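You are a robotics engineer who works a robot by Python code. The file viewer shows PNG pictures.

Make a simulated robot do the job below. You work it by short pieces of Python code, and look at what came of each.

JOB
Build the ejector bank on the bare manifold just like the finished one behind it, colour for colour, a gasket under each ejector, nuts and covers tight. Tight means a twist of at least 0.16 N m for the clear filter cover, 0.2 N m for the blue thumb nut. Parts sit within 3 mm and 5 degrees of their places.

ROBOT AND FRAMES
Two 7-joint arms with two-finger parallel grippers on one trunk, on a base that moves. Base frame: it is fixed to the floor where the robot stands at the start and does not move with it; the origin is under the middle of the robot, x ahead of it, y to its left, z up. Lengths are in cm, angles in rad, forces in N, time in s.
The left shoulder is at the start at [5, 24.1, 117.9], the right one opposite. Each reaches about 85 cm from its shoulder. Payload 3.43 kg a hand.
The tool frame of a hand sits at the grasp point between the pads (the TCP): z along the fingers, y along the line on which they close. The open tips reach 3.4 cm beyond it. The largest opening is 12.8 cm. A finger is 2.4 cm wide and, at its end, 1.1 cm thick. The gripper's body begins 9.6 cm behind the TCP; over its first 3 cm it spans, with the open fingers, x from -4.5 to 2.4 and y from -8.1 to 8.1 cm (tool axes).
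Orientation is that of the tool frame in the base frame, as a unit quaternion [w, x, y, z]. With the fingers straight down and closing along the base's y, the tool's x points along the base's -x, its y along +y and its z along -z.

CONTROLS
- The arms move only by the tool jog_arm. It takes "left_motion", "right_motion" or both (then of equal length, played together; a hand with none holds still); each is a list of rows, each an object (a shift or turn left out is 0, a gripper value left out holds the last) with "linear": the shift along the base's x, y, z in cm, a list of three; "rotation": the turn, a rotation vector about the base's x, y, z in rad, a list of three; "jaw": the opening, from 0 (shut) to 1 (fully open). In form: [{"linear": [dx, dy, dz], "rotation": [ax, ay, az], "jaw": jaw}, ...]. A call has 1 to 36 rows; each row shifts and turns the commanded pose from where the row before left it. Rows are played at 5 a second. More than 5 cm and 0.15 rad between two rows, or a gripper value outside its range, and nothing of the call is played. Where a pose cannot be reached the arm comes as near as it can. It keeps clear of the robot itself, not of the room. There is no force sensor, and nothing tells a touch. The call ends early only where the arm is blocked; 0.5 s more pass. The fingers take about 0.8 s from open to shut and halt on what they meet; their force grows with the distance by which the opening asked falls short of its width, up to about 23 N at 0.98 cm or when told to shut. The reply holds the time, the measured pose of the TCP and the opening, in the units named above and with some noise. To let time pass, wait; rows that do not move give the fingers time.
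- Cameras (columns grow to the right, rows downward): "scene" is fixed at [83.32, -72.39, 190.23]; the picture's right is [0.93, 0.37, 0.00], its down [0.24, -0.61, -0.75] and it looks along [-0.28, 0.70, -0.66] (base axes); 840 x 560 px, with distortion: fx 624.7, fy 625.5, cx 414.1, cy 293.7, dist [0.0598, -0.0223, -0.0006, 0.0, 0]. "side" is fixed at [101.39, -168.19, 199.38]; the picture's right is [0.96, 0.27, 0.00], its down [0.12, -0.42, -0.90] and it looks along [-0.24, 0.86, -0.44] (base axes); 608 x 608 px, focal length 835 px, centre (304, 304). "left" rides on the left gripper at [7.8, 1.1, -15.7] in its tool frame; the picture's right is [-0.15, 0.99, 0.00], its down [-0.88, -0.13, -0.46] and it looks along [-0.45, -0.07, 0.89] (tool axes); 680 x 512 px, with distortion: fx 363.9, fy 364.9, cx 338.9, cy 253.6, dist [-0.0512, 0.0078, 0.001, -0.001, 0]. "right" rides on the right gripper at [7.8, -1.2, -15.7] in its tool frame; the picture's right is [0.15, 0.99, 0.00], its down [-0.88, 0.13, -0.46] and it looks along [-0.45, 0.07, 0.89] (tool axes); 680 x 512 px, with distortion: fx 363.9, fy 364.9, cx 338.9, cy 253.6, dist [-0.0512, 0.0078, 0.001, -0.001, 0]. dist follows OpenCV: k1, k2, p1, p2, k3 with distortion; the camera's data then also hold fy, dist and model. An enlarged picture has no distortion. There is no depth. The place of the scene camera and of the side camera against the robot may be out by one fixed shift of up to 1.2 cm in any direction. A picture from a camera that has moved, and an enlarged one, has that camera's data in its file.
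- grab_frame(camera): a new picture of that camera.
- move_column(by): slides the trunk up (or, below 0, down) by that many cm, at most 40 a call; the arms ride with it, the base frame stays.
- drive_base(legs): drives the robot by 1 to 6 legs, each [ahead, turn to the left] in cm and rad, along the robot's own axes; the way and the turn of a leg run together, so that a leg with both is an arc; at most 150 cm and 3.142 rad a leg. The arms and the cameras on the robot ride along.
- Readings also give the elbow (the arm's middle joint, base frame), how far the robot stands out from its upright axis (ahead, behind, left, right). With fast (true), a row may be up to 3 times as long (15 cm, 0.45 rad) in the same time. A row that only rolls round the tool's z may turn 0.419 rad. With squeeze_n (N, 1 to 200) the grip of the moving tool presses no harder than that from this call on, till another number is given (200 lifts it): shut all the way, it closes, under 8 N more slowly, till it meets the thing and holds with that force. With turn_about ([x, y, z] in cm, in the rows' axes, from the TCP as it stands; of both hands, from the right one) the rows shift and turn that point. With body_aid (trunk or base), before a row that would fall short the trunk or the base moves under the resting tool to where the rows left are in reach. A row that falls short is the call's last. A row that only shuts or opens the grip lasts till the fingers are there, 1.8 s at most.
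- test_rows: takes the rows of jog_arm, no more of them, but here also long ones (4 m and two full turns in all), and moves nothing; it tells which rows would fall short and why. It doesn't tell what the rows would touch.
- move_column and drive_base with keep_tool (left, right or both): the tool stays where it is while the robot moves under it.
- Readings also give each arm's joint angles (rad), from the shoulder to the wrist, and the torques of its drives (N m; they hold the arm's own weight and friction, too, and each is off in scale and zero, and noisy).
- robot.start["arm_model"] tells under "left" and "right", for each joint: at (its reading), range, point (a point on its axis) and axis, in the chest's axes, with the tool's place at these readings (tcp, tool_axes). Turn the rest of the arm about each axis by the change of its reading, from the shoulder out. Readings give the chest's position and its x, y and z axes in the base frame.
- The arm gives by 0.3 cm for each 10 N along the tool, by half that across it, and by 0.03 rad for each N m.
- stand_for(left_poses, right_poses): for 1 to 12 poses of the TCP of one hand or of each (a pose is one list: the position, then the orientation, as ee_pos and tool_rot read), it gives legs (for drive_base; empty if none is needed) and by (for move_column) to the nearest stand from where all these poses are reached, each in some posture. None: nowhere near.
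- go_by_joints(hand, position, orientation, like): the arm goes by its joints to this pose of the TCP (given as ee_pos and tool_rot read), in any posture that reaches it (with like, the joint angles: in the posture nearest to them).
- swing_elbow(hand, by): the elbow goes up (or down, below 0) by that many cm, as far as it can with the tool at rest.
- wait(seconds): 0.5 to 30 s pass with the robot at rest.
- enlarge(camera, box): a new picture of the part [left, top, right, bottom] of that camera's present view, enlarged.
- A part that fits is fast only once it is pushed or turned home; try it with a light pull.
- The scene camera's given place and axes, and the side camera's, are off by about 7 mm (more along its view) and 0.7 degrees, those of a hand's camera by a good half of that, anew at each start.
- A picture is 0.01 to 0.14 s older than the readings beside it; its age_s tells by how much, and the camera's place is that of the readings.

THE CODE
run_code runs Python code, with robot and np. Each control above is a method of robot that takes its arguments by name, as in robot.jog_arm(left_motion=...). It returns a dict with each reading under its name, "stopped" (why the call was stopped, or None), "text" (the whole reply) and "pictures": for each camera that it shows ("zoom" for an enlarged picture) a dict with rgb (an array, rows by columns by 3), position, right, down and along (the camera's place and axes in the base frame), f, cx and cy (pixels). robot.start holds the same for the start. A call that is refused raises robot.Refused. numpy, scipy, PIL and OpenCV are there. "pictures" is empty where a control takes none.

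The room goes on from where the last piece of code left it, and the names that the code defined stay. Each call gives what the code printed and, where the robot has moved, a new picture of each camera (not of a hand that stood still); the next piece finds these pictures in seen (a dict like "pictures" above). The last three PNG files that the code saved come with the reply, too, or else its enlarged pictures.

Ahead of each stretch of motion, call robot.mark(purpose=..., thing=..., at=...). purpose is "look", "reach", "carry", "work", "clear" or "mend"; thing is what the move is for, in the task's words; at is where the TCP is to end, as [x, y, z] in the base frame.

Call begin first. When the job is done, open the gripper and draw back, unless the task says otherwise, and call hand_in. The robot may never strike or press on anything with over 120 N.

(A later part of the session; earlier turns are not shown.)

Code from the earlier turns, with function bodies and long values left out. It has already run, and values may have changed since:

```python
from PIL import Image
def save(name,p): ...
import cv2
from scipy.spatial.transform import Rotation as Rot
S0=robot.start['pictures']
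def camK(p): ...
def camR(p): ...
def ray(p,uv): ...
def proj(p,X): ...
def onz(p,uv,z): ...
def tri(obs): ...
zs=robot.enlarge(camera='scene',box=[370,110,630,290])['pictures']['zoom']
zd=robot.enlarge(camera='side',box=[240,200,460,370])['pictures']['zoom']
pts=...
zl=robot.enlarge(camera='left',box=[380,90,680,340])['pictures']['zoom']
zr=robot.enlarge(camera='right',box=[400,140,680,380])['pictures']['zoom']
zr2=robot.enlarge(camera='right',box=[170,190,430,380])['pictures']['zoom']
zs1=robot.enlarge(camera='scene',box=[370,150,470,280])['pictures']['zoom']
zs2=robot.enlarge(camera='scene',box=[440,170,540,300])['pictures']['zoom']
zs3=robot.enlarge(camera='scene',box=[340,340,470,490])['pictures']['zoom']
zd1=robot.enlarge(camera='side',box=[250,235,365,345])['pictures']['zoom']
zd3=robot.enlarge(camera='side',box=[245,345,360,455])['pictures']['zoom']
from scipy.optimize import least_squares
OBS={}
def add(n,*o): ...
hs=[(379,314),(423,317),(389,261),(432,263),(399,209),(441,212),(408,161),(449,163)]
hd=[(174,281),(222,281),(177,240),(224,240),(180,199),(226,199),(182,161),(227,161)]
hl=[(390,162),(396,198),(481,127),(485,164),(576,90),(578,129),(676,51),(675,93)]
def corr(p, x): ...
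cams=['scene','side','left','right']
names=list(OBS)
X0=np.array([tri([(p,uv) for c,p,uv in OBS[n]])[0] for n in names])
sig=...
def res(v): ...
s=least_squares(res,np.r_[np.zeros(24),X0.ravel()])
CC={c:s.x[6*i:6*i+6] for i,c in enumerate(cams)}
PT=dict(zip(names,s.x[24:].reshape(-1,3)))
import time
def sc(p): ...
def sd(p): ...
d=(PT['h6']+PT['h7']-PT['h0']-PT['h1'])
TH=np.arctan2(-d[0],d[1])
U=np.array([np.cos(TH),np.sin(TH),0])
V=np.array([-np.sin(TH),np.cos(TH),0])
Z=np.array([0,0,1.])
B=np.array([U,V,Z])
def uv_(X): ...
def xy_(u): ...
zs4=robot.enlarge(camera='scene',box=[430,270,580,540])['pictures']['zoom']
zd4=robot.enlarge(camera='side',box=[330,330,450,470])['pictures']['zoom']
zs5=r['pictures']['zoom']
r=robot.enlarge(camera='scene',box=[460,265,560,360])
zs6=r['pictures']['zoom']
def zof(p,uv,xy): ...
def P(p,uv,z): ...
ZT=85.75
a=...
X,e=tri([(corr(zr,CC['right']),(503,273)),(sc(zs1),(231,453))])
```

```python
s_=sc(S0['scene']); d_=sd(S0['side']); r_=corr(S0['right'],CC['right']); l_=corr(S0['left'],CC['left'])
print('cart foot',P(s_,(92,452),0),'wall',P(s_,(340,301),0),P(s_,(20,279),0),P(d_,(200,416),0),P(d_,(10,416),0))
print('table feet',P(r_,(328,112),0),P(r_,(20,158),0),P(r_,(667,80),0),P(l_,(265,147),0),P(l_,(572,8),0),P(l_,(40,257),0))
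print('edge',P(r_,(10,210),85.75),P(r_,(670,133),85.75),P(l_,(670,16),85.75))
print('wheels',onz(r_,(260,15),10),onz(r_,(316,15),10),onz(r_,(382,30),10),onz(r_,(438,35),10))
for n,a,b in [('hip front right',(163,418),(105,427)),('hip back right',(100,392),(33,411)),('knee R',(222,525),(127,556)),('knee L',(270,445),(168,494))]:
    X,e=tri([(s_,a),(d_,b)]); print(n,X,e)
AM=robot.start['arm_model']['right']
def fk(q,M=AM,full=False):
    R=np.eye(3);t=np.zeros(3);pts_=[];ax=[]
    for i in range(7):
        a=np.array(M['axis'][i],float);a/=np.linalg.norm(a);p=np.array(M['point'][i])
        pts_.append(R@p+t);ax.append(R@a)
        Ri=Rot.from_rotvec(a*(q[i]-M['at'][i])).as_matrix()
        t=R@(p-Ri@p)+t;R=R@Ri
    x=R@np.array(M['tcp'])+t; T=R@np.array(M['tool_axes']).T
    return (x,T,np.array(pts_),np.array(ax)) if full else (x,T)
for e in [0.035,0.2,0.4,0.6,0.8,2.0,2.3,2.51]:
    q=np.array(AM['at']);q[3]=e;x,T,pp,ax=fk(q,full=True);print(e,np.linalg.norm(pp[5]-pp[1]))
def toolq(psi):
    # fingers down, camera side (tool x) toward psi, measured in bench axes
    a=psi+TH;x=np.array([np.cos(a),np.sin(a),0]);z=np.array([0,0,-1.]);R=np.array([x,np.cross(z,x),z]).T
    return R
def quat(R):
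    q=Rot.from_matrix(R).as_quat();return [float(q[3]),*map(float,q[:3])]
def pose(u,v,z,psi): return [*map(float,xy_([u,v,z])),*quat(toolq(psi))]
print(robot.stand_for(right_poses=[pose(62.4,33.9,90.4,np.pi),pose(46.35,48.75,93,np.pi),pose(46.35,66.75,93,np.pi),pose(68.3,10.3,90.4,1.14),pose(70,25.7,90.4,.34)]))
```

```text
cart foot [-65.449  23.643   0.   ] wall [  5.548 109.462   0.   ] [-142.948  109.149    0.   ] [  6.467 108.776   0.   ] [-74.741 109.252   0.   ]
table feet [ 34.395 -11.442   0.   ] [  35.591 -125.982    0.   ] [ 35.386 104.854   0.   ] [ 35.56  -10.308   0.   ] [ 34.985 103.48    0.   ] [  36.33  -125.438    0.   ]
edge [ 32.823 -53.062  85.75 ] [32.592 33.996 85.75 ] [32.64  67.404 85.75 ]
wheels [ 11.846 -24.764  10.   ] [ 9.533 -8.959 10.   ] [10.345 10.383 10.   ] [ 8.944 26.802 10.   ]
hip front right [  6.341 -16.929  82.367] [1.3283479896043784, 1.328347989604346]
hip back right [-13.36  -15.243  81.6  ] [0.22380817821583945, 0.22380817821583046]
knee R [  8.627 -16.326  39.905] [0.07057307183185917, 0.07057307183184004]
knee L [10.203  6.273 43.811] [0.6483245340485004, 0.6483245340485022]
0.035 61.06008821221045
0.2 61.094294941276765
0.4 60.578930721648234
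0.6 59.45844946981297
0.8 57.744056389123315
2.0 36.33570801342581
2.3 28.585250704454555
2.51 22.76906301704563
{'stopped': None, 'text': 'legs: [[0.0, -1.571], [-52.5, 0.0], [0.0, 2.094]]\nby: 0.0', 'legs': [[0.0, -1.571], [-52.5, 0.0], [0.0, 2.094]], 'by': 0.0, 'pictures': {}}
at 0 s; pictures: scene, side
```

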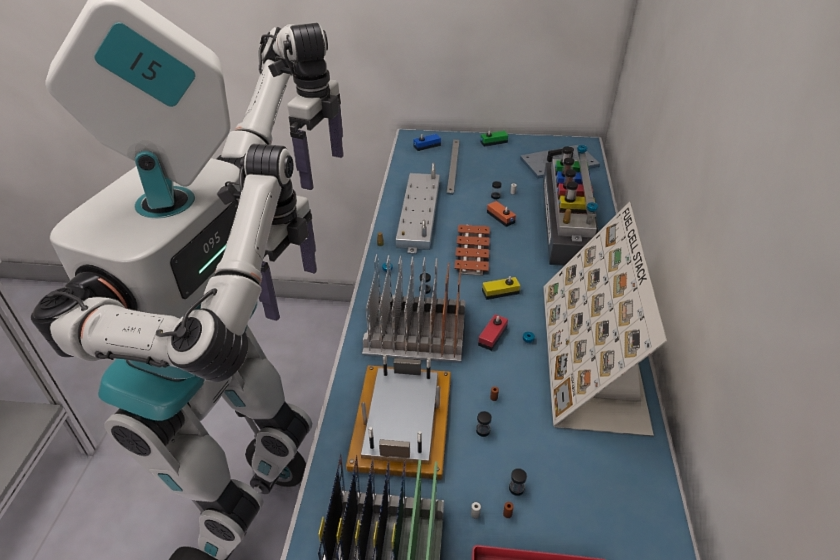

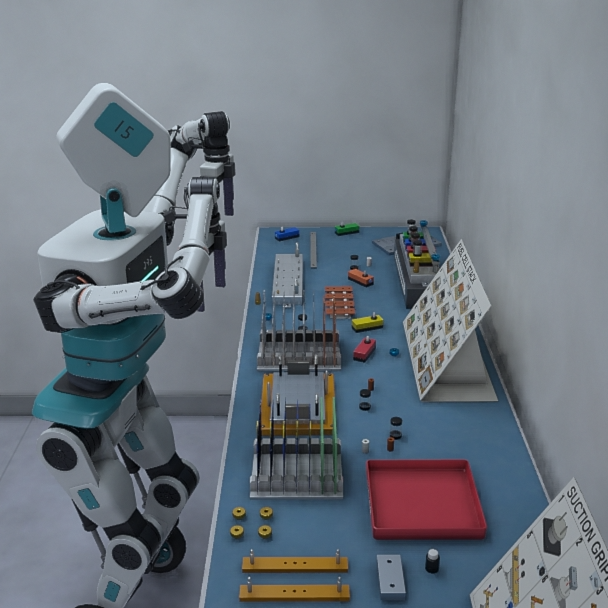

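```python
zg=robot.enlarge(camera='scene',box=[240,10,380,200])['pictures']['zoom']; save('a.png',zg)
zg2=robot.enlarge(camera='side',box=[160,100,270,320])['pictures']['zoom']; save('b.png',zg2)
zg3=robot.enlarge(camera='scene',box=[220,130,350,330])['pictures']['zoom']; save('c.png',zg3)
```

```text
at 0 s; pictures: a.png, b.png, c.png
```

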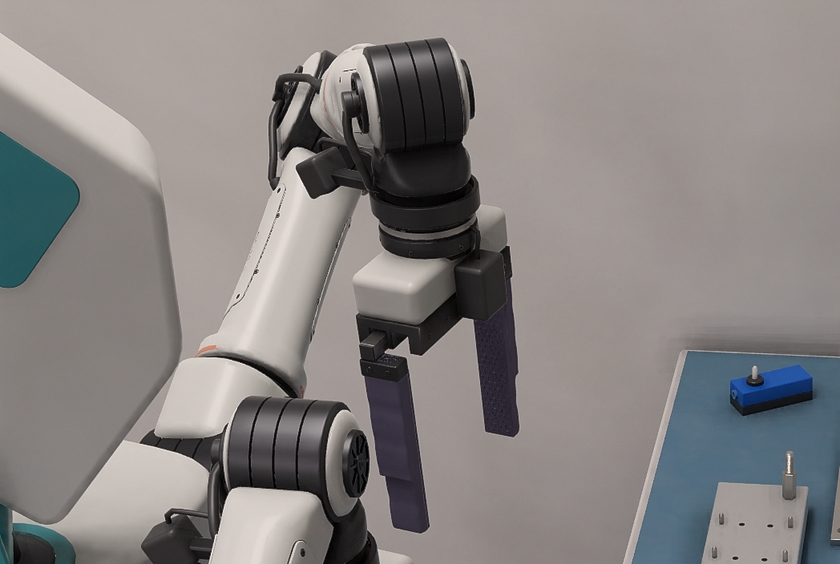

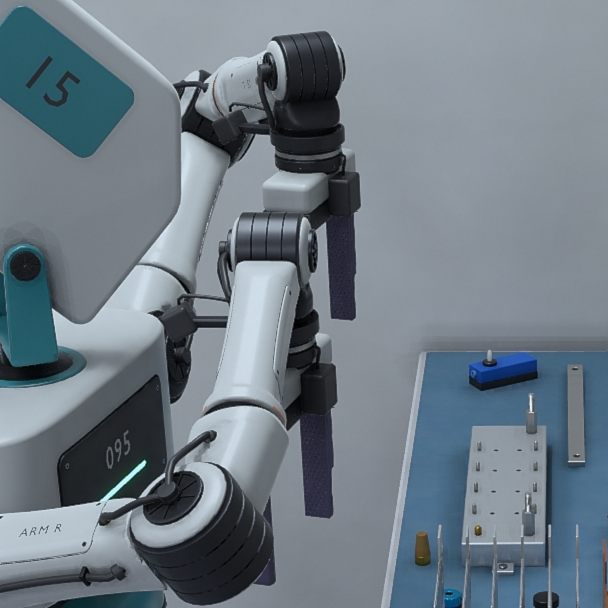

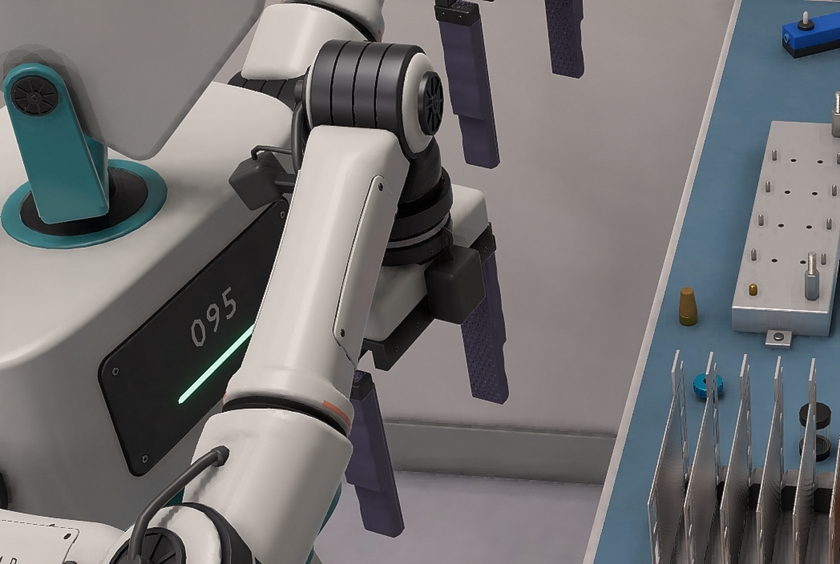

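```python
def Rq(q): return Rot.from_quat([q[1],q[2],q[3],q[0]]).as_matrix()
def overlay(p,pcam,segs,name=None,col=(0,255,0),img=None):
    im=np.ascontiguousarray(np.asarray(p['rgb']).astype(np.uint8).copy()) if img is None else img
    for s in segs:
        uv=proj(pcam,np.array(s)); 
        if len(uv)==1: cv2.drawMarker(im,tuple(int(round(x)) for x in uv[0]),col,cv2.MARKER_CROSS,9,1)
        else: cv2.polylines(im,[np.round(uv*16).astype(np.int32)],False,col,1,cv2.LINE_AA,4)
    if name: Image.fromarray(im).save(name)
    return im
t=np.array(robot.start['left_ee_pos']);R=Rq(robot.start['left_tool_rot'])
def rect(x0,x1,y0,y1,z): return [t+R@np.array(c) for c in [(x0,y0,z),(x1,y0,z),(x1,y1,z),(x0,y1,z),(x0,y0,z)]]
segs=[rect(-1.2,1.2,6.4,7.5,3.4),rect(-1.2,1.2,-6.4,-7.5,3.4),rect(-2.4,2.4,-6.5,6.5,-9.6),rect(-2.4,2.4,-6.5,6.5,-15)]
overlay(zg,sc(zg),segs,'a.png');overlay(zg2,sd(zg2),segs,'b.png')
zf=robot.enlarge(camera='right',box=[120,150,560,400])['pictures']['zoom']
t=np.array(robot.start['right_ee_pos']);R=Rq(robot.start['right_tool_rot'])
segs=[rect(-1.2,1.2,6.4,7.5,3.4),rect(-1.2,1.2,-6.4,-7.5,3.4),rect(-1.2,1.2,6.4,7.5,0),rect(-1.2,1.2,-6.4,-7.5,0)]
overlay(zf,corr(zf,CC['right']),segs,'c.png');
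```

```text
at 0 s; pictures: a.png, b.png, c.png
```

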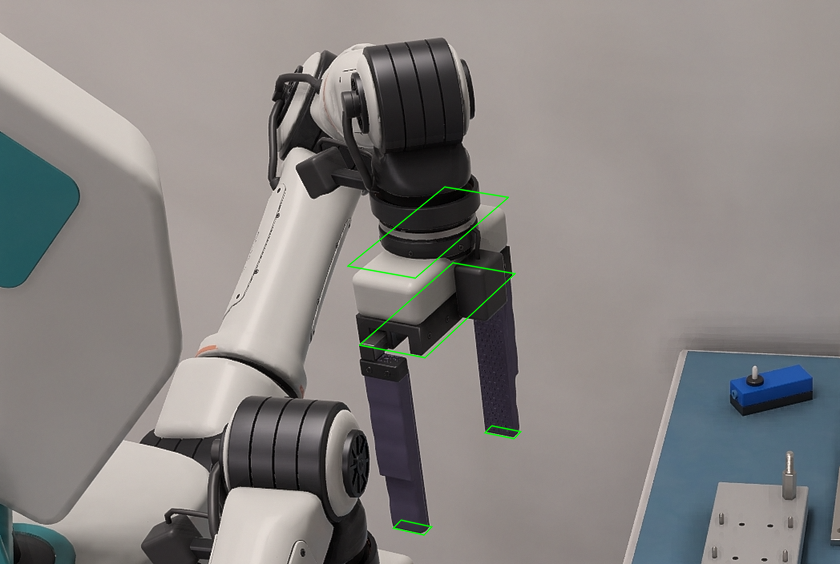

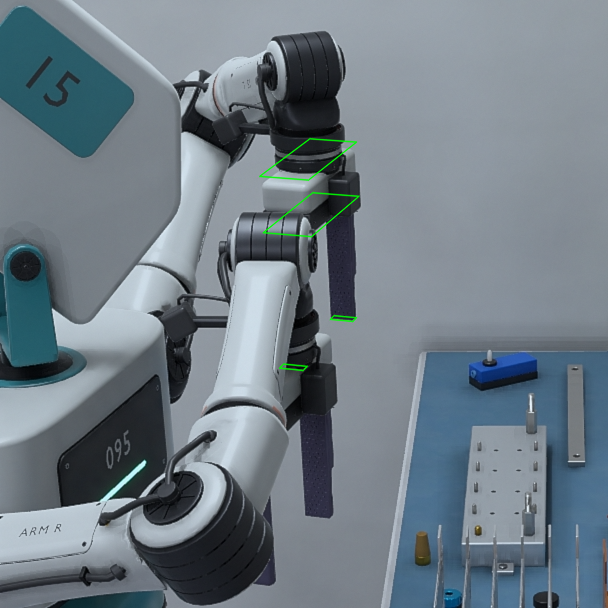

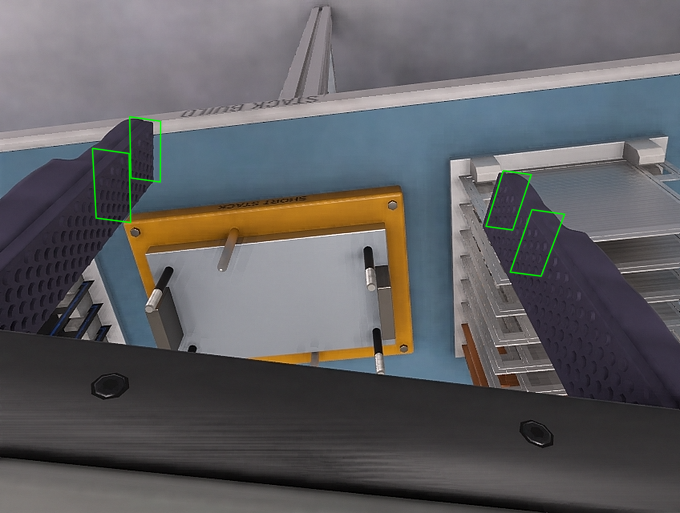

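```python
for i in range(4):
    r=robot.grab_frame(camera='right'); p=r['pictures']['right']; print(list(r.keys()),r['text'],p['position'],p['right'],p['along'])
r=robot.test_rows(right_motion=[{'linear':[0,-20,0]}]); print(r)
for i in range(3):
    r=robot.wait(seconds=0.5); print({k:v for k,v in r.items() if k.startswith('right') or k.startswith('robot') or k.startswith('chest p')})
print(r['text'])
```

```text
['stopped', 'text', 'taken', 'pictures'] taken [ 22.61  -1.03 131.04] [-0.146  0.989  0.001] [ 0.45   0.067 -0.891]
['stopped', 'text', 'taken', 'pictures'] taken [ 22.61  -1.03 131.04] [-0.146  0.989  0.001] [ 0.45   0.067 -0.891]
['stopped', 'text', 'taken', 'pictures'] taken [ 22.61  -1.03 131.04] [-0.146  0.989  0.001] [ 0.45   0.067 -0.891]
['stopped', 'text', 'taken', 'pictures'] taken [ 22.61  -1.03 131.04] [-0.146  0.989  0.001] [ 0.45   0.067 -0.891]
{'stopped': None, 'text': 'every row is in reach', 'every row is in reach': '', 'pictures': {}}
{'right_ee_pos': [30.33, 0.11, 115.26], 'right_tool_rot': [0.0, 0.0, 1.0, 0.0], 'right_width': 12.8, 'right_joint angles': [1.81, 0.14, -1.101, 1.803, -1.194, 1.986, -1.342], 'right_joint torques': [10.07, 1.23, 5.61, -0.48, 0.09, -0.03, 0.17], 'right_elbow': [34.74, -26.97, 125.99], 'robot x, y, heading': [0.13, 0.41, -0.001], 'chest position': [0.03, -0.01, 117.86]}
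{'right_ee_pos': [30.33, 0.11, 115.26], 'right_tool_rot': [0.0, 0.0, 1.0, 0.0], 'right_width': 12.8, 'right_joint angles': [1.812, 0.14, -1.101, 1.803, -1.194, 1.986, -1.342], 'right_joint torques': [10.01, 1.38, 5.55, -0.32, 0.1, 0.0, 0.15], 'right_elbow': [34.74, -26.97, 125.99], 'robot x, y, heading': [0.13, 0.41, -0.001], 'chest position': [0.03, -0.01, 117.87]}
{'right_ee_pos': [30.33, 0.11, 115.26], 'right_tool_rot': [0.0, 0.0, 1.0, 0.0], 'right_width': 12.8, 'right_joint angles': [1.812, 0.141, -1.101, 1.803, -1.194, 1.986, -1.342], 'right_joint torques': [9.8, 1.44, 5.77, -0.38, 0.08, -0.04, 0.16], 'right_elbow': [34.74, -26.97, 125.99], 'robot x, y, heading': [0.13, 0.41, -0.001], 'chest position': [0.03, -0.01, 117.87]}
clock: 1.5
left_ee_pos: [22.14, 29.84, 122.63]
left_tool_rot: [0.0, 0.0, 1.0, 0.0]
left_width: 12.8
left_joint angles: [0.194, 2.101, 0.684, 2.105, -0.602, 1.915, -2.279]
left_joint torques: [2.35, 5.56, 3.71, -5.31, 0.0, -0.06, -0.04]
left_elbow: [3.3, 50.24, 134.61]
right_ee_pos: [30.33, 0.11, 115.26]
right_tool_rot: [0.0, 0.0, 1.0, 0.0]
right_width: 12.8
right_joint angles: [1.812, 0.141, -1.101, 1.803, -1.194, 1.986, -1.342]
right_joint torques: [9.8, 1.44, 5.77, -0.38, 0.08, -0.04, 0.16]
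right_elbow: [34.74, -26.97, 125.99]
trunk travel left (down, up): [-35.0, 5.1]
robot x, y, heading: [0.13, 0.41, -0.001]
stands out: [41.0, 28.0, 57.6, 32.8]
chest position: [0.03, -0.01, 117.87]
chest axes: [[1.0, 0.0, 0.0], [0.0, 1.0, 0.0], [0.0, 0.0, 1.0]]
at 2 s; pictures: scene, side
```

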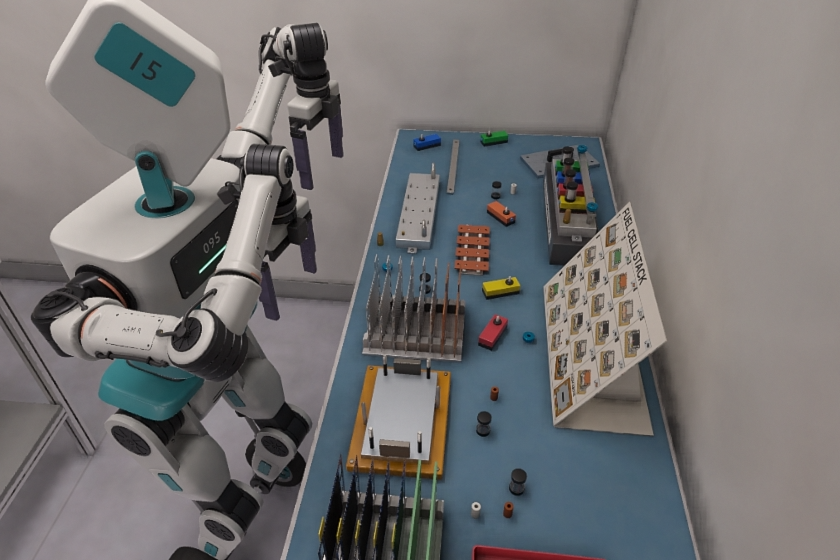

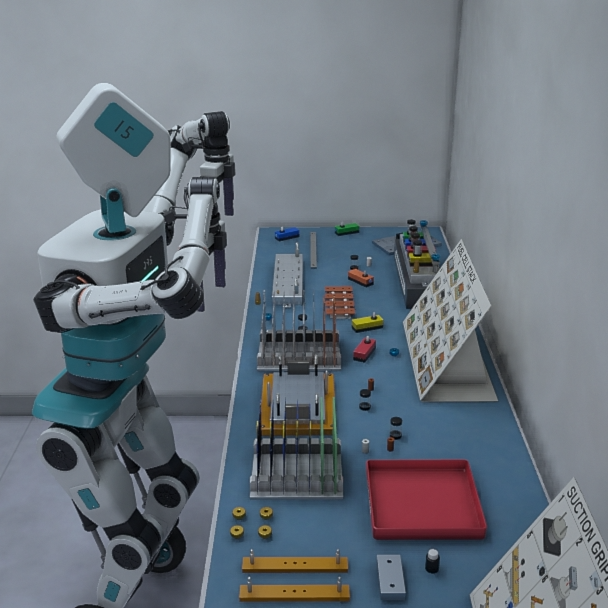

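```python
ST={}
LOG=[]
def upd(r):
    global ST
    ST=r; LOG.append({k:v for k,v in r.items() if k not in('pictures','text')}); return r
def psi_of(R): 
    x=B@R[:,0]; return np.arctan2(x[1],x[0])
def show(r=None):
    r=r or ST; R=Rq(r['right_tool_rot']); c=uv_(r['chest position']); ax=np.array(r['chest axes'])
    x,T=fk(r['right_joint angles']); xf=uv_(np.array(r['chest position'])+ax.T@x)
    print('stopped',r['stopped'],'| t',r['clock'],'tcp',uv_(r['right_ee_pos']),'fk',xf,'psi %.2f'%np.degrees(psi_of(R)),'z',B@R[:,2],'w',r['right_width'])
    print('  q',r['right_joint angles'],'tq',r['right_joint torques'])
    print('  elbow',uv_(r['right_elbow']),'chest',c,'head %.2f'%np.degrees(np.arctan2(ax[0,1],ax[0,0])-TH),r['robot x, y, heading'],r['stands out'])
def mark(p,t,at): robot.mark(purpose=p,thing=t,at=[round(float(x),1) for x in xy_(at)])
mark('reach','gasket',[62.4,33.9,90.3])
r=upd(robot.drive_base(legs=[[0,float(TH+np.pi/2)],[20,0]])); show()
```

```text
stopped None | t 7.7 tcp [  2.347  50.272 115.23 ] fk [  2.313  50.44  115.12 ] psi -93.01 z [ 0.  0. -1.] w 12.8
  q [1.81, 0.141, -1.101, 1.803, -1.194, 1.986, -1.342] tq [10.06, 1.09, 5.45, -0.51, 0.09, 0.01, 0.14]
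  elbow [ 29.739  53.724 126.11 ] chest [  0.947  19.97  117.77 ] head 87.13 [-4.08, 19.44, 1.783] [41.1, 28.0, 57.6, 32.8]
at 8 s; pictures: scene, right, left, side
```

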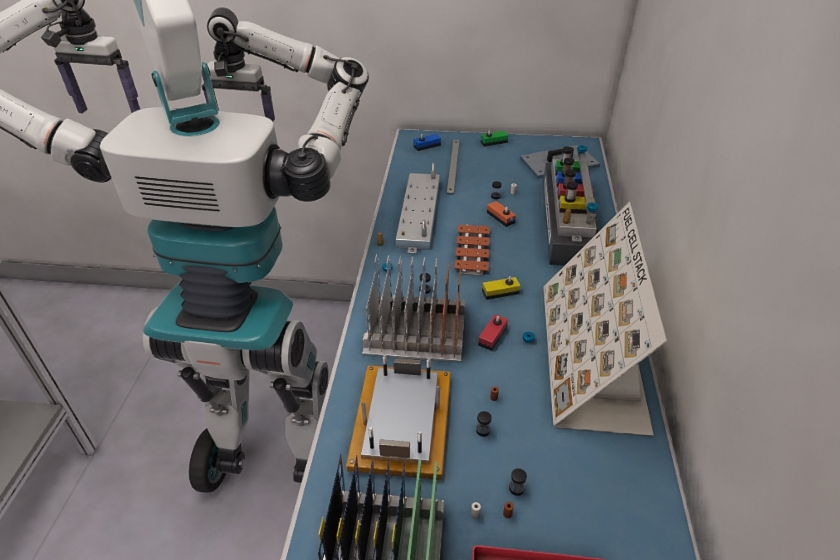

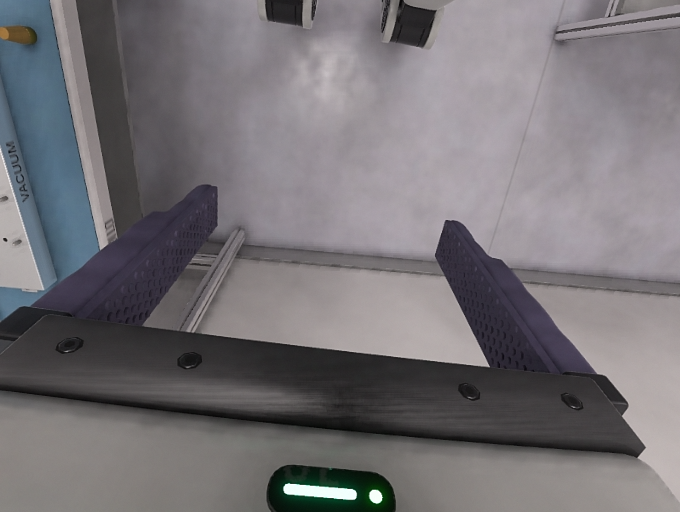

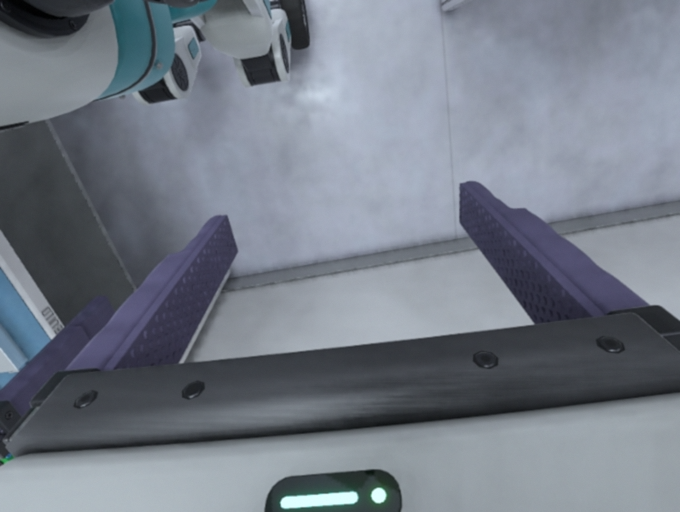

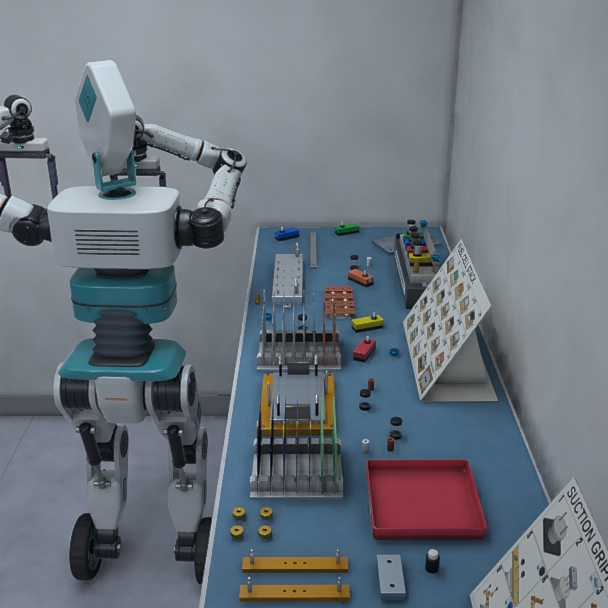

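```python
def wrap(a): return (a+np.pi)%(2*np.pi)-np.pi
def cur():
    return uv_(ST['right_ee_pos']),np.degrees(psi_of(Rq(ST['right_tool_rot'])))
def rounded(W,rad):
    W=[np.array(w,float) for w in W]; out=[W[0]]
    for i in range(1,len(W)-1):
        a,b,c=W[i-1],W[i],W[i+1]; r_=rad[i-1] if hasattr(rad,'__len__') else rad
        la,lc=np.linalg.norm(b[:3]-a[:3]),np.linalg.norm(c[:3]-b[:3])
        fa=min(r_/max(la,1e-6),1.0 if i==1 else .5);fc=min(r_/max(lc,1e-6),1.0 if i==len(W)-2 else .5)
        p0=b+(a-b)*fa;p2=b+(c-b)*fc
        for t in np.linspace(0,1,15): out.append((1-t)**2*p0+2*t*(1-t)*b+t*t*p2)
    out.append(W[-1]); return np.array(out)
def plan(W,start=None,rad=6,step=4.0,dpsi=0.14,ease=2.5,jaw=None,jawspan=(0,0.6),n=None,tilt=None):
    """W: waypoints [u,v,z,psi_deg] (bench axes, psi unwrapped); returns rows"""
    if start is None:
        p,ps=cur(); ps=ps+360*round((PSI-ps)/360); start=[*p,ps]
    C=rounded([start]+[list(w) for w in W],rad)
    d=np.diff(C,axis=0); c=np.maximum(np.linalg.norm(d[:,:3],axis=1)/step,np.abs(np.radians(d[:,3]))/dpsi)+1e-9
    s=np.r_[0,np.cumsum(c)]; L=s[-1]
    N=n or int(np.ceil(L+min(ease,1+L)))
    e=min(ease,N/2); tt=np.linspace(0,N,400); vel=np.minimum(1,np.minimum(tt,N-tt)/max(e,1e-6)+0.05); cum=np.r_[0,np.cumsum((vel[1:]+vel[:-1])/2)]; 
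    ss=np.interp(np.arange(N+1),tt,cum/cum[-1]*L)
    Q=np.array([np.interp(ss,s,C[:,k]) for k in range(4)]).T; D=np.diff(Q,axis=0); rows=[]
    w0=ST['right_width']/12.8
    for i,x in enumerate(D):
        row={'linear':[float(a) for a in xy_(x[:3])],'rotation':[0.,0.,float(np.radians(x[3]))]}
        if jaw is not None:
            f=((i+1)/N-jawspan[0])/(jawspan[1]-jawspan[0])
            if f>0: row['jaw']=float(np.clip(w0+(jaw/12.8-w0)*min(f,1),0,1))
        rows.append(row)
    return rows
def play(rows,**k):
    for i in range(0,len(rows),36):
        r=upd(robot.jog_arm(right_motion=rows[i:i+36],**k))
        if r['stopped']: break
    show(); return r
def go(W,test=True,sq=None,**k):
    global PSI
    rows=plan(W,**k)
    if test:
        t=robot.test_rows(right_motion=rows[:36])
        if 'every row is in reach' not in t['text']: print('NOT MOVED:',t['text']); return None
    r=play(rows,**({} if sq is None else {'squeeze_n':sq})); PSI=W[-1][3]; return r
PSI=-93
rows=plan([[22,62,112,-150],[46,58,103,-215]],rad=20);print(len(rows))
rows2=plan([[62.4,33.9,96,-270]],start=[46,58,103,-215]);print(len(rows2))
print(robot.test_rows(right_motion=rows+rows2)['text'])
```

```text
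18
10
every row is in reach
at 8 s; pictures: scene, side
```

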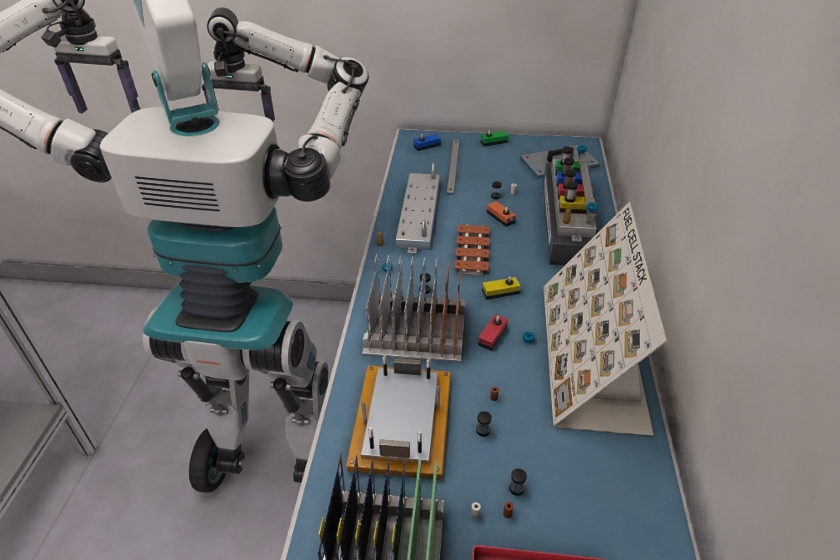

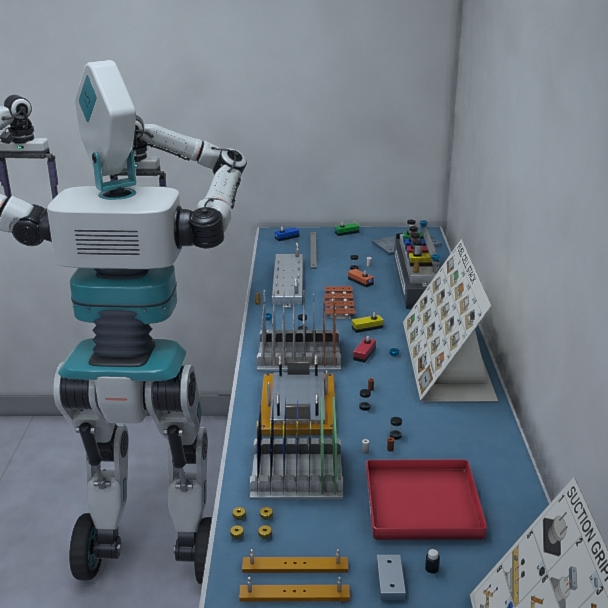

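```python
mark('reach','gasket',[62.4,33.9,90.3])
r=go([[22,62,112,-150],[45,56,102,-215]],rad=20,jaw=11.5,jawspan=(0.2,0.9))
```

```text
stopped None | t 11.8 tcp [ 45.02  56.04 102.04] fk [ 44.986  56.133 101.924] psi 145.22 z [-0.001  0.003 -1.   ] w 11.48
  q [1.845, 1.421, -1.63, 1.911, -1.461, 1.754, -0.517] tq [6.5, -2.11, 6.06, 1.07, 0.02, 0.02, 0.14]
  elbow [ 55.933  28.612 119.67 ] chest [  1.028  20.041 118.09 ] head 87.14 [-4.09, 19.49, 1.783] [45.3, 28.0, 57.7, 60.5]
at 12 s; pictures: scene, right, side
```

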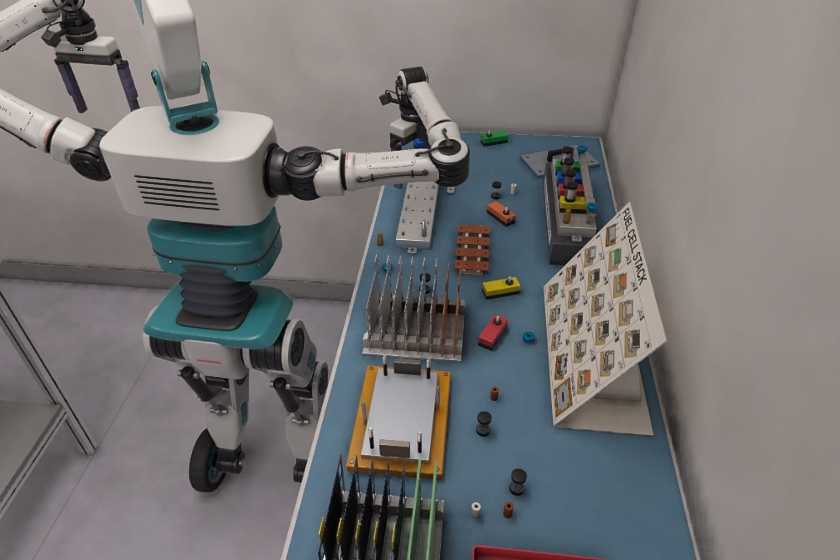

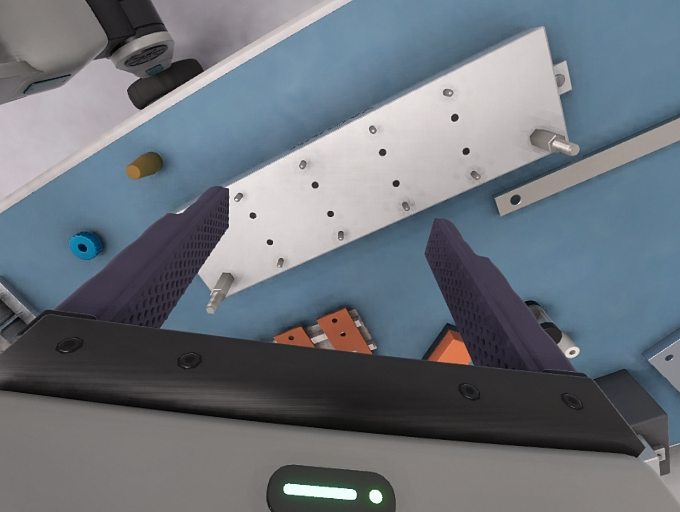

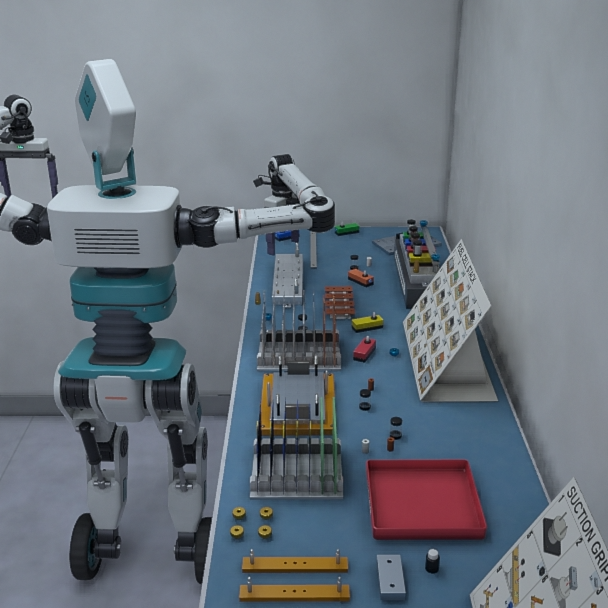

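```python
VIEWS={}
def mosaic(box=(0,0,680,342),zoom=3,cam='right'):
    w,h=680/zoom,512/zoom
    nx=int(np.ceil((box[2]-box[0])/w-1e-6));ny=int(np.ceil((box[3]-box[1])/h-1e-6)); tiles=[]
    for j in range(ny):
        for i in range(nx):
            x0=box[0]+(0 if nx==1 else i*(box[2]-box[0]-w)/(nx-1)); y0=box[1]+(0 if ny==1 else j*(box[3]-box[1]-h)/(ny-1))
            x0=min(max(x0,0),680-w);y0=min(max(y0,0),512-h)
            tiles.append(robot.enlarge(camera=cam,box=[int(x0),int(y0),int(min(680,x0+w+1)),int(min(512,y0+h+1))])['pictures']['zoom'])
    f=363.9*zoom
    xs=[(x-t['cx'])/t['f'] for t in tiles for x in (0,t['rgb'].shape[1]-1)];ys=[(y-t['cy'])/t['f'] for t in tiles for y in (0,t['rgb'].shape[0]-1)]
    cx,cy=-min(xs)*f,-min(ys)*f; W_,H_=int(max(xs)*f+cx)+1,int(max(ys)*f+cy)+1
    out=np.zeros((H_,W_,3),np.uint8)
    for t in tiles:
        k=f/t['f'];M=np.array([[k,0,cx-k*t['cx']],[0,k,cy-k*t['cy']]])
        im=cv2.warpAffine(np.asarray(t['rgb']).astype(np.uint8),M,(W_,H_),flags=cv2.INTER_CUBIC,borderMode=cv2.BORDER_REPLICATE)
        m=cv2.warpAffine(np.ones(t['rgb'].shape[:2],np.uint8),M,(W_,H_),flags=cv2.INTER_NEAREST)>0
        out[m]=im[m]
    p={k:np.array(tiles[0][k]) for k in('position','right','down','along')};p.update(f=f,cx=cx,cy=cy,rgb=out,st=LOG[-1]); return p
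t0=time.time(); m=mosaic(); VIEWS['v1']=m; print(time.time()-t0,m['rgb'].shape,m['cx'],m['cy']); save('a.png',m)
print(repr(m['right']),m['right'][0],m['position'],ST['right_tool_rot'])
```

```text
12.407023906707764 (1098, 2174, 3) 1078.8385183706068 814.0594119430128
array([0.193, 0.981, 0.002]) 0.1926 [ 20.79  67.36 117.71] [-0.001, 0.17, 0.985, 0.001]
at 12 s; pictures: none, as the robot has not moved
```

View /workdir/runs/start0/a.png

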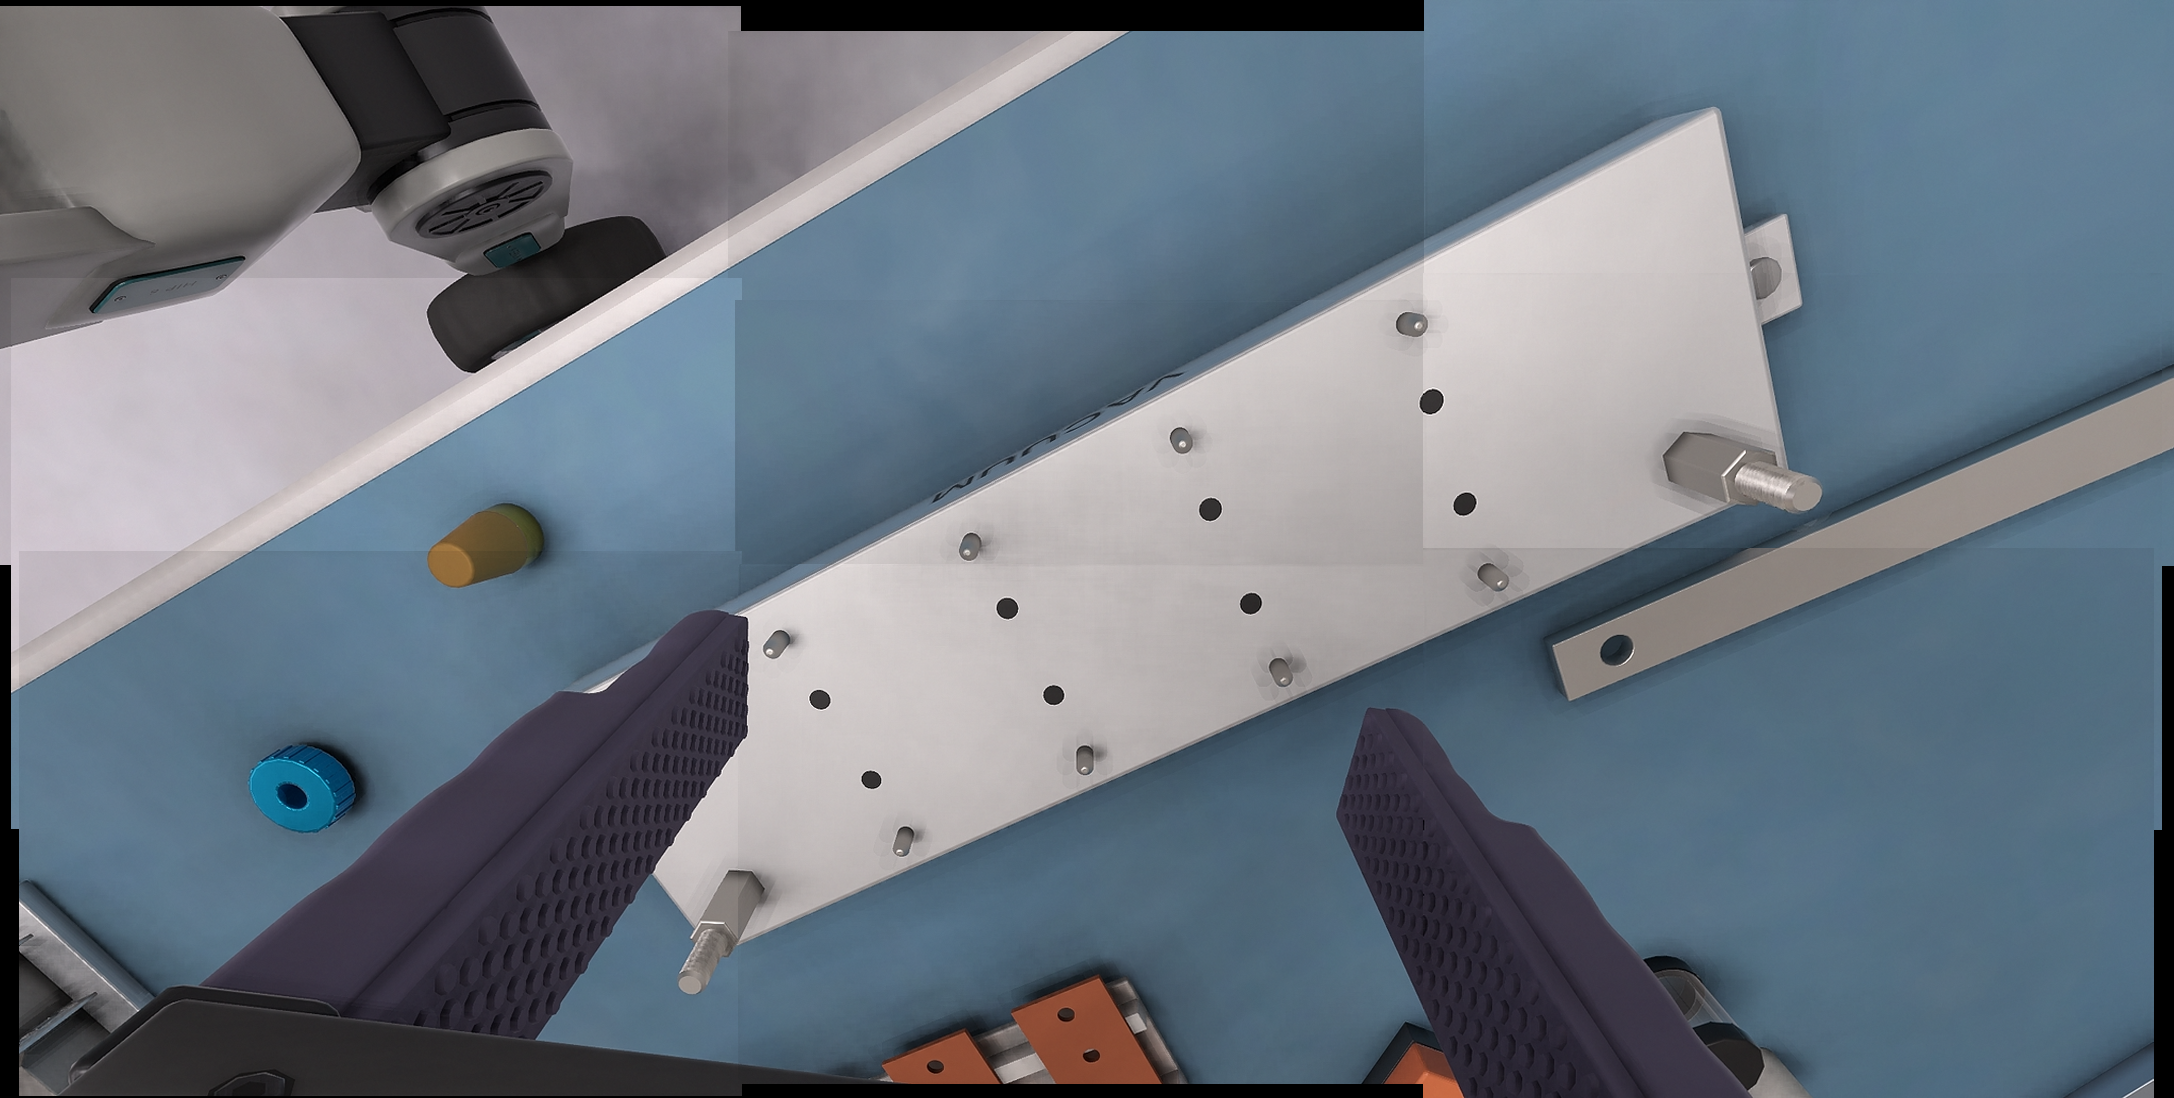

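```python
from scipy import ndimage as ndi
def blob(p,uv,r=22,dark=True):
    x,y=int(round(uv[0])),int(round(uv[1])); g=p['rgb'][y-r:y+r+1,x-r:x+r+1].astype(float).mean(2)
    lo,hi=np.percentile(g,5),np.percentile(g,75); m=g<(lo+hi)/2
    lab,n=ndi.label(m); c=ndi.center_of_mass(m,lab,range(1,n+1)); a=ndi.sum(m,lab,range(1,n+1))
    k=min([i for i in range(n) if a[i]>20],key=lambda i:np.hypot(c[i][0]-r,c[i][1]-r))
    mm=ndi.binary_dilation(lab==k+1,iterations=2); w=np.clip((hi-g)/(hi-lo),0,1)*mm; cy,cx=ndi.center_of_mass(w)
    return np.array([x-r+cx,y-r+cy]),w.sum()
m=VIEWS['v1']
hp=[(819,699),(871,779),(1007,608),(1053,694),(1210,509),(1250,603),(1431,401),(1464,503)]
hp=np.array([blob(m,h)[0] for h in hp]);print(hp)
UC,VC,ZM=46.35,57.75,88.75
VS=[VC-9,VC-3,VC+3,VC+9]
def holes(h=1.4): return np.array([[UC+s*h,v,ZM] for v in VS for s in(-1,1)])
def pj(p,Xb): return proj(p,np.atleast_2d(Xb)@B)
f=lambda x:(pj(corr(m,x[:6]),holes(x[6]))-hp).ravel()
s=least_squares(f,np.r_[np.zeros(6),1.4]);print(np.round(s.x,4),np.round(s.fun,2))
f=lambda x:(pj(corr(m,x[:6]),holes(1.4))-hp).ravel()
s=least_squares(f,np.zeros(6));print(np.round(s.x,4),np.round(s.fun,2)); mc=corr(m,s.x)
for h in [(776,650),(902,850),(968,552),(1085,768),(1182,444),(1284,680),(1418,325),(1500,584)]: print('pin tip',P(mc,h,89.85))
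print('stud',P(mc,(689,984),93.85),P(mc,(1807,496),93.85),'barhole',P(mc,(1617,650),86.45),'nut',P(mc,(292,795),87.0),'sil',P(mc,(451,565),89.3),'g4',P(mc,(1066,1014),87.29),P(mc,(1091,1055),87.29))
for n,h in [('stud near',(689,984)),('stud far',(1807,496)),('nutA',(292,795)),('sil',(451,565)),('barhole near',(1617,650))]:
    X,e=tri([(mc,h)]+[(corr(p,CC[c]),uv) for c,p,uv in OBS[n]]);print(n,uv_(X),np.round(e,2))
```

```text
[[ 819.491  699.206]
 [ 870.909  779.32 ]
 [1006.921  607.989]
 [1053.253  694.699]
 [1209.989  508.999]
 [1250.466  603.113]
 [1431.103  401.247]
 [1464.399  503.619]]
[ 0.827  0.04  -0.016 -0.002 -0.001 -0.003  1.4  ] [ 0.08  0.   -0.    0.07 -0.07 -0.03 -0.02 -0.02  0.03 -0.02 -0.04 -0.05  0.06 -0.   -0.04  0.05]
[ 0.821  0.028 -0.018 -0.002 -0.001 -0.002] [ 0.07  0.    0.01  0.07 -0.07 -0.03 -0.01 -0.02  0.03 -0.02 -0.04 -0.05  0.06 -0.01 -0.04  0.06]
pin tip [42.987 48.898 89.85 ]
pin tip [49.744 48.815 89.85 ]
pin tip [42.953 54.754 89.85 ]
pin tip [49.735 54.77  89.85 ]
pin tip [42.945 60.728 89.85 ]
pin tip [49.758 60.744 89.85 ]
pin tip [42.939 66.745 89.85 ]
pin tip [49.769 66.727 89.85 ]
stud [49.102 43.27  93.85 ] [49.133 72.243 93.85 ] barhole [54.692 70.088 86.45 ] nut [40.78 31.48 87.  ] sil [37.367 42.322 89.3  ] g4 [58.935 49.559 87.29 ] [60.937 49.549 87.29 ]
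stud near [49.123 43.197 93.746] [0.02 0.08 0.06]
stud far [49.165 72.247 93.906] [0.06 0.04 0.02]
nutA [40.795 31.621 87.181] [0.04 0.04 0.01 0.  ]
sil [37.356 42.308 89.334] [0.03 0.07 0.07 0.04]
barhole near [54.663 70.081 86.523] [0.02 0.06 0.05]
at 12 s; pictures: none, as the robot has not moved
```

```python
def crop(p,c,w,h=None,k=1):
    h=h or w; x0,y0=int(c[0]-w/2),int(c[1]-h/2); x0=max(x0,0);y0=max(y0,0)
    im=np.asarray(p['rgb']).astype(np.uint8)[y0:y0+h,x0:x0+w]
    q=dict(p); q['rgb']=cv2.resize(im,None,fx=k,fy=k,interpolation=cv2.INTER_CUBIC) if k!=1 else im.copy()
    q['f']=p['f']*k;q['cx']=(p['cx']-x0+.5)*k-.5;q['cy']=(p['cy']-y0+.5)*k-.5; return q
def zoom(c,z=6,cam='right'):
    W_,H_={'right':(680,512),'left':(680,512),'scene':(840,560),'side':(608,608)}[cam]
    w,h=W_/z,H_/z;x0=int(min(max(c[0]-w/2,0),W_-w));y0=int(min(max(c[1]-h/2,0),H_-h))
    p=dict(robot.enlarge(camera=cam,box=[x0,y0,int(x0+w),int(y0+h)])['pictures']['zoom']); p['st']=LOG[-1]; return p
fa=zoom((215,210));fb=zoom((445,240));save('a.png',fa);save('b.png',fb)
# nominal camera in the tool frame
R=Rq(ST['right_tool_rot']);print(R.T@(m['position']-np.array(ST['right_ee_pos'])),camR(m)@R)
R0=Rq(robot.start['right_tool_rot']);print(R0.T@(S0['right']['position']-np.array(robot.start['right_ee_pos'])),np.round(camR(S0['right'])@R0,4).tolist())
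```

```text
[  8.041  -1.252 -15.654] [[ 0.147  0.989 -0.   ]
 [-0.88   0.131 -0.457]
 [-0.452  0.067  0.889]]
[  7.72  -1.14 -15.78] [[0.1465, 0.9892, -0.0008], [-0.8811, 0.1302, -0.4546], [-0.4495, 0.0673, 0.8907]]
at 12 s; pictures: a.png, b.png
```

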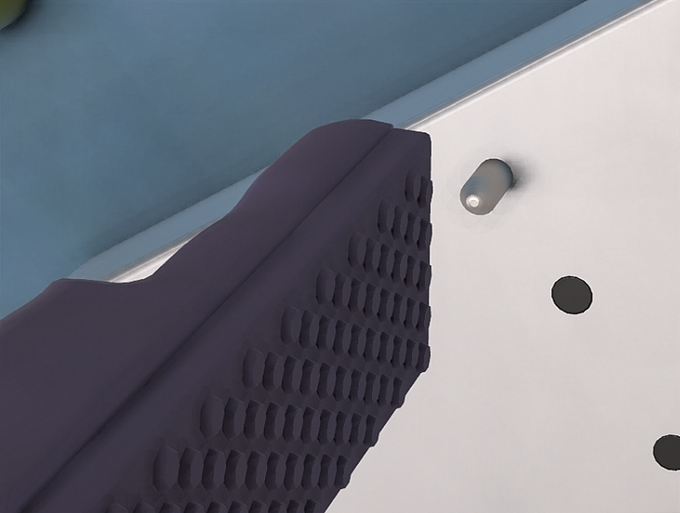

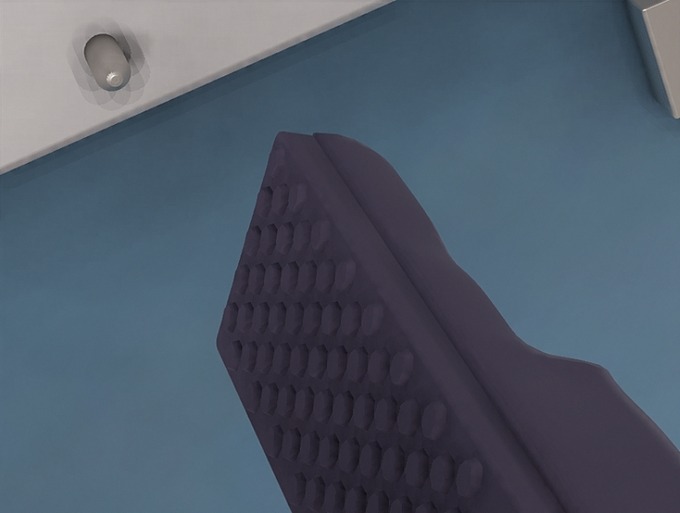

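```python
RC0=np.array([[0.1465,0.9892,0],[-0.8811,0.1302,-0.4546],[-0.4495,0.0673,0.8907]]); u_,_,vt=np.linalg.svd(RC0);RC0=u_@vt
def intool(p,pos,Rc):
    q=dict(p);q['position']=np.array(pos);q['right'],q['down'],q['along']=Rc;return q
w=ST['right_width']
for dr in ([0,0,0],[-0.002,-0.001,-0.002],[-0.003,0.005,-0.002]):
  for dl in (0,0.05):
    def f(x):
        Rc=Rot.from_rotvec(dr).as_matrix().T@RC0; a=x[3];y=w/2+dl
        return np.r_[(proj(intool(fa,x[:3],Rc),[[a,-y,3.4],[-a,-y,3.4]])-[[432,132],[430,367]]).ravel(),(proj(intool(fb,x[:3],Rc),[[a,y,3.4],[-a,y,3.4]])-[[277,130],[216,345]]).ravel()]
    s=least_squares(f,[7.8,-1.2,-15.7,1.2]);print(dr,dl,s.x,np.round(s.fun,1))
```

```text
[0, 0, 0] 0 [  7.777  -0.708 -15.734   1.171] [-0.   3.  -0.5  0.8  0.9 -2.9 -0.3 -1. ]
[0, 0, 0] 0.05 [  7.845  -0.714 -15.9     1.181] [-0.   3.  -0.5  0.8  0.9 -2.9 -0.3 -1. ]
[-0.002, -0.001, -0.002] 0 [  7.82   -0.688 -15.718   1.172] [ 0.2  1.9 -0.5 -0.2  0.9 -1.8 -0.7  0. ]
[-0.002, -0.001, -0.002] 0.05 [  7.888  -0.694 -15.884   1.182] [ 0.2  1.9 -0.5 -0.2  0.9 -1.8 -0.7  0. ]
[-0.003, 0.005, -0.002] 0 [  7.82   -0.823 -15.708   1.172] [ 0.6  1.5 -0.8 -0.4  1.2 -1.3 -1.   0.1]
[-0.003, 0.005, -0.002] 0.05 [  7.888  -0.83  -15.874   1.182] [ 0.6  1.5 -0.8 -0.4  1.2 -1.3 -1.   0.1]
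at 12 s; pictures: none, as the robot has not moved
```

```python
HE_p=np.array([7.85,-0.70,-15.8]); HE_R=Rot.from_rotvec([-0.002,-0.001,-0.003]).as_matrix().T@RC0
def tool_from_cam(pc):
    Rt=camR(pc).T@HE_R; return uv_(np.array(pc['position'])-Rt@HE_p),B@Rt
x,Rt=tool_from_cam(mc); print(x,np.degrees(np.arctan2(Rt[1,0],Rt[0,0])),Rt[:,2], 'reading',cur())
OFF=x-cur()[0]; print(OFF)   # true (bench) minus reading
r=go([[61,37,101,-262],[62.4-OFF[0],33.88-OFF[1],95-OFF[2],-270]],rad=6,jaw=10.2)
```

```text
[ 44.974  56.415 101.947] 145.25981681053 [ 0.002  0.002 -1.   ] reading (array([ 45.02,  56.04, 102.04]), np.float64(145.22306849604914))
[-0.046  0.375 -0.093]
stopped None | t 14.4 tcp [62.396 33.675 95.09 ] fk [62.576 33.64  95.172] psi 90.01 z [-0.004  0.002 -1.   ] w 10.2
  q [1.607, 2.197, -1.559, 1.911, -1.576, 1.616, -0.335] tq [-2.46, -0.4, 6.41, 1.3, 0.02, -0.07, 0.21]
  elbow [ 50.933   6.002 117.29 ] chest [  1.067  20.031 117.99 ] head 87.14 [-4.09, 19.49, 1.783] [28.0, 28.0, 57.6, 67.6]
at 14 s; pictures: scene, right, side
```

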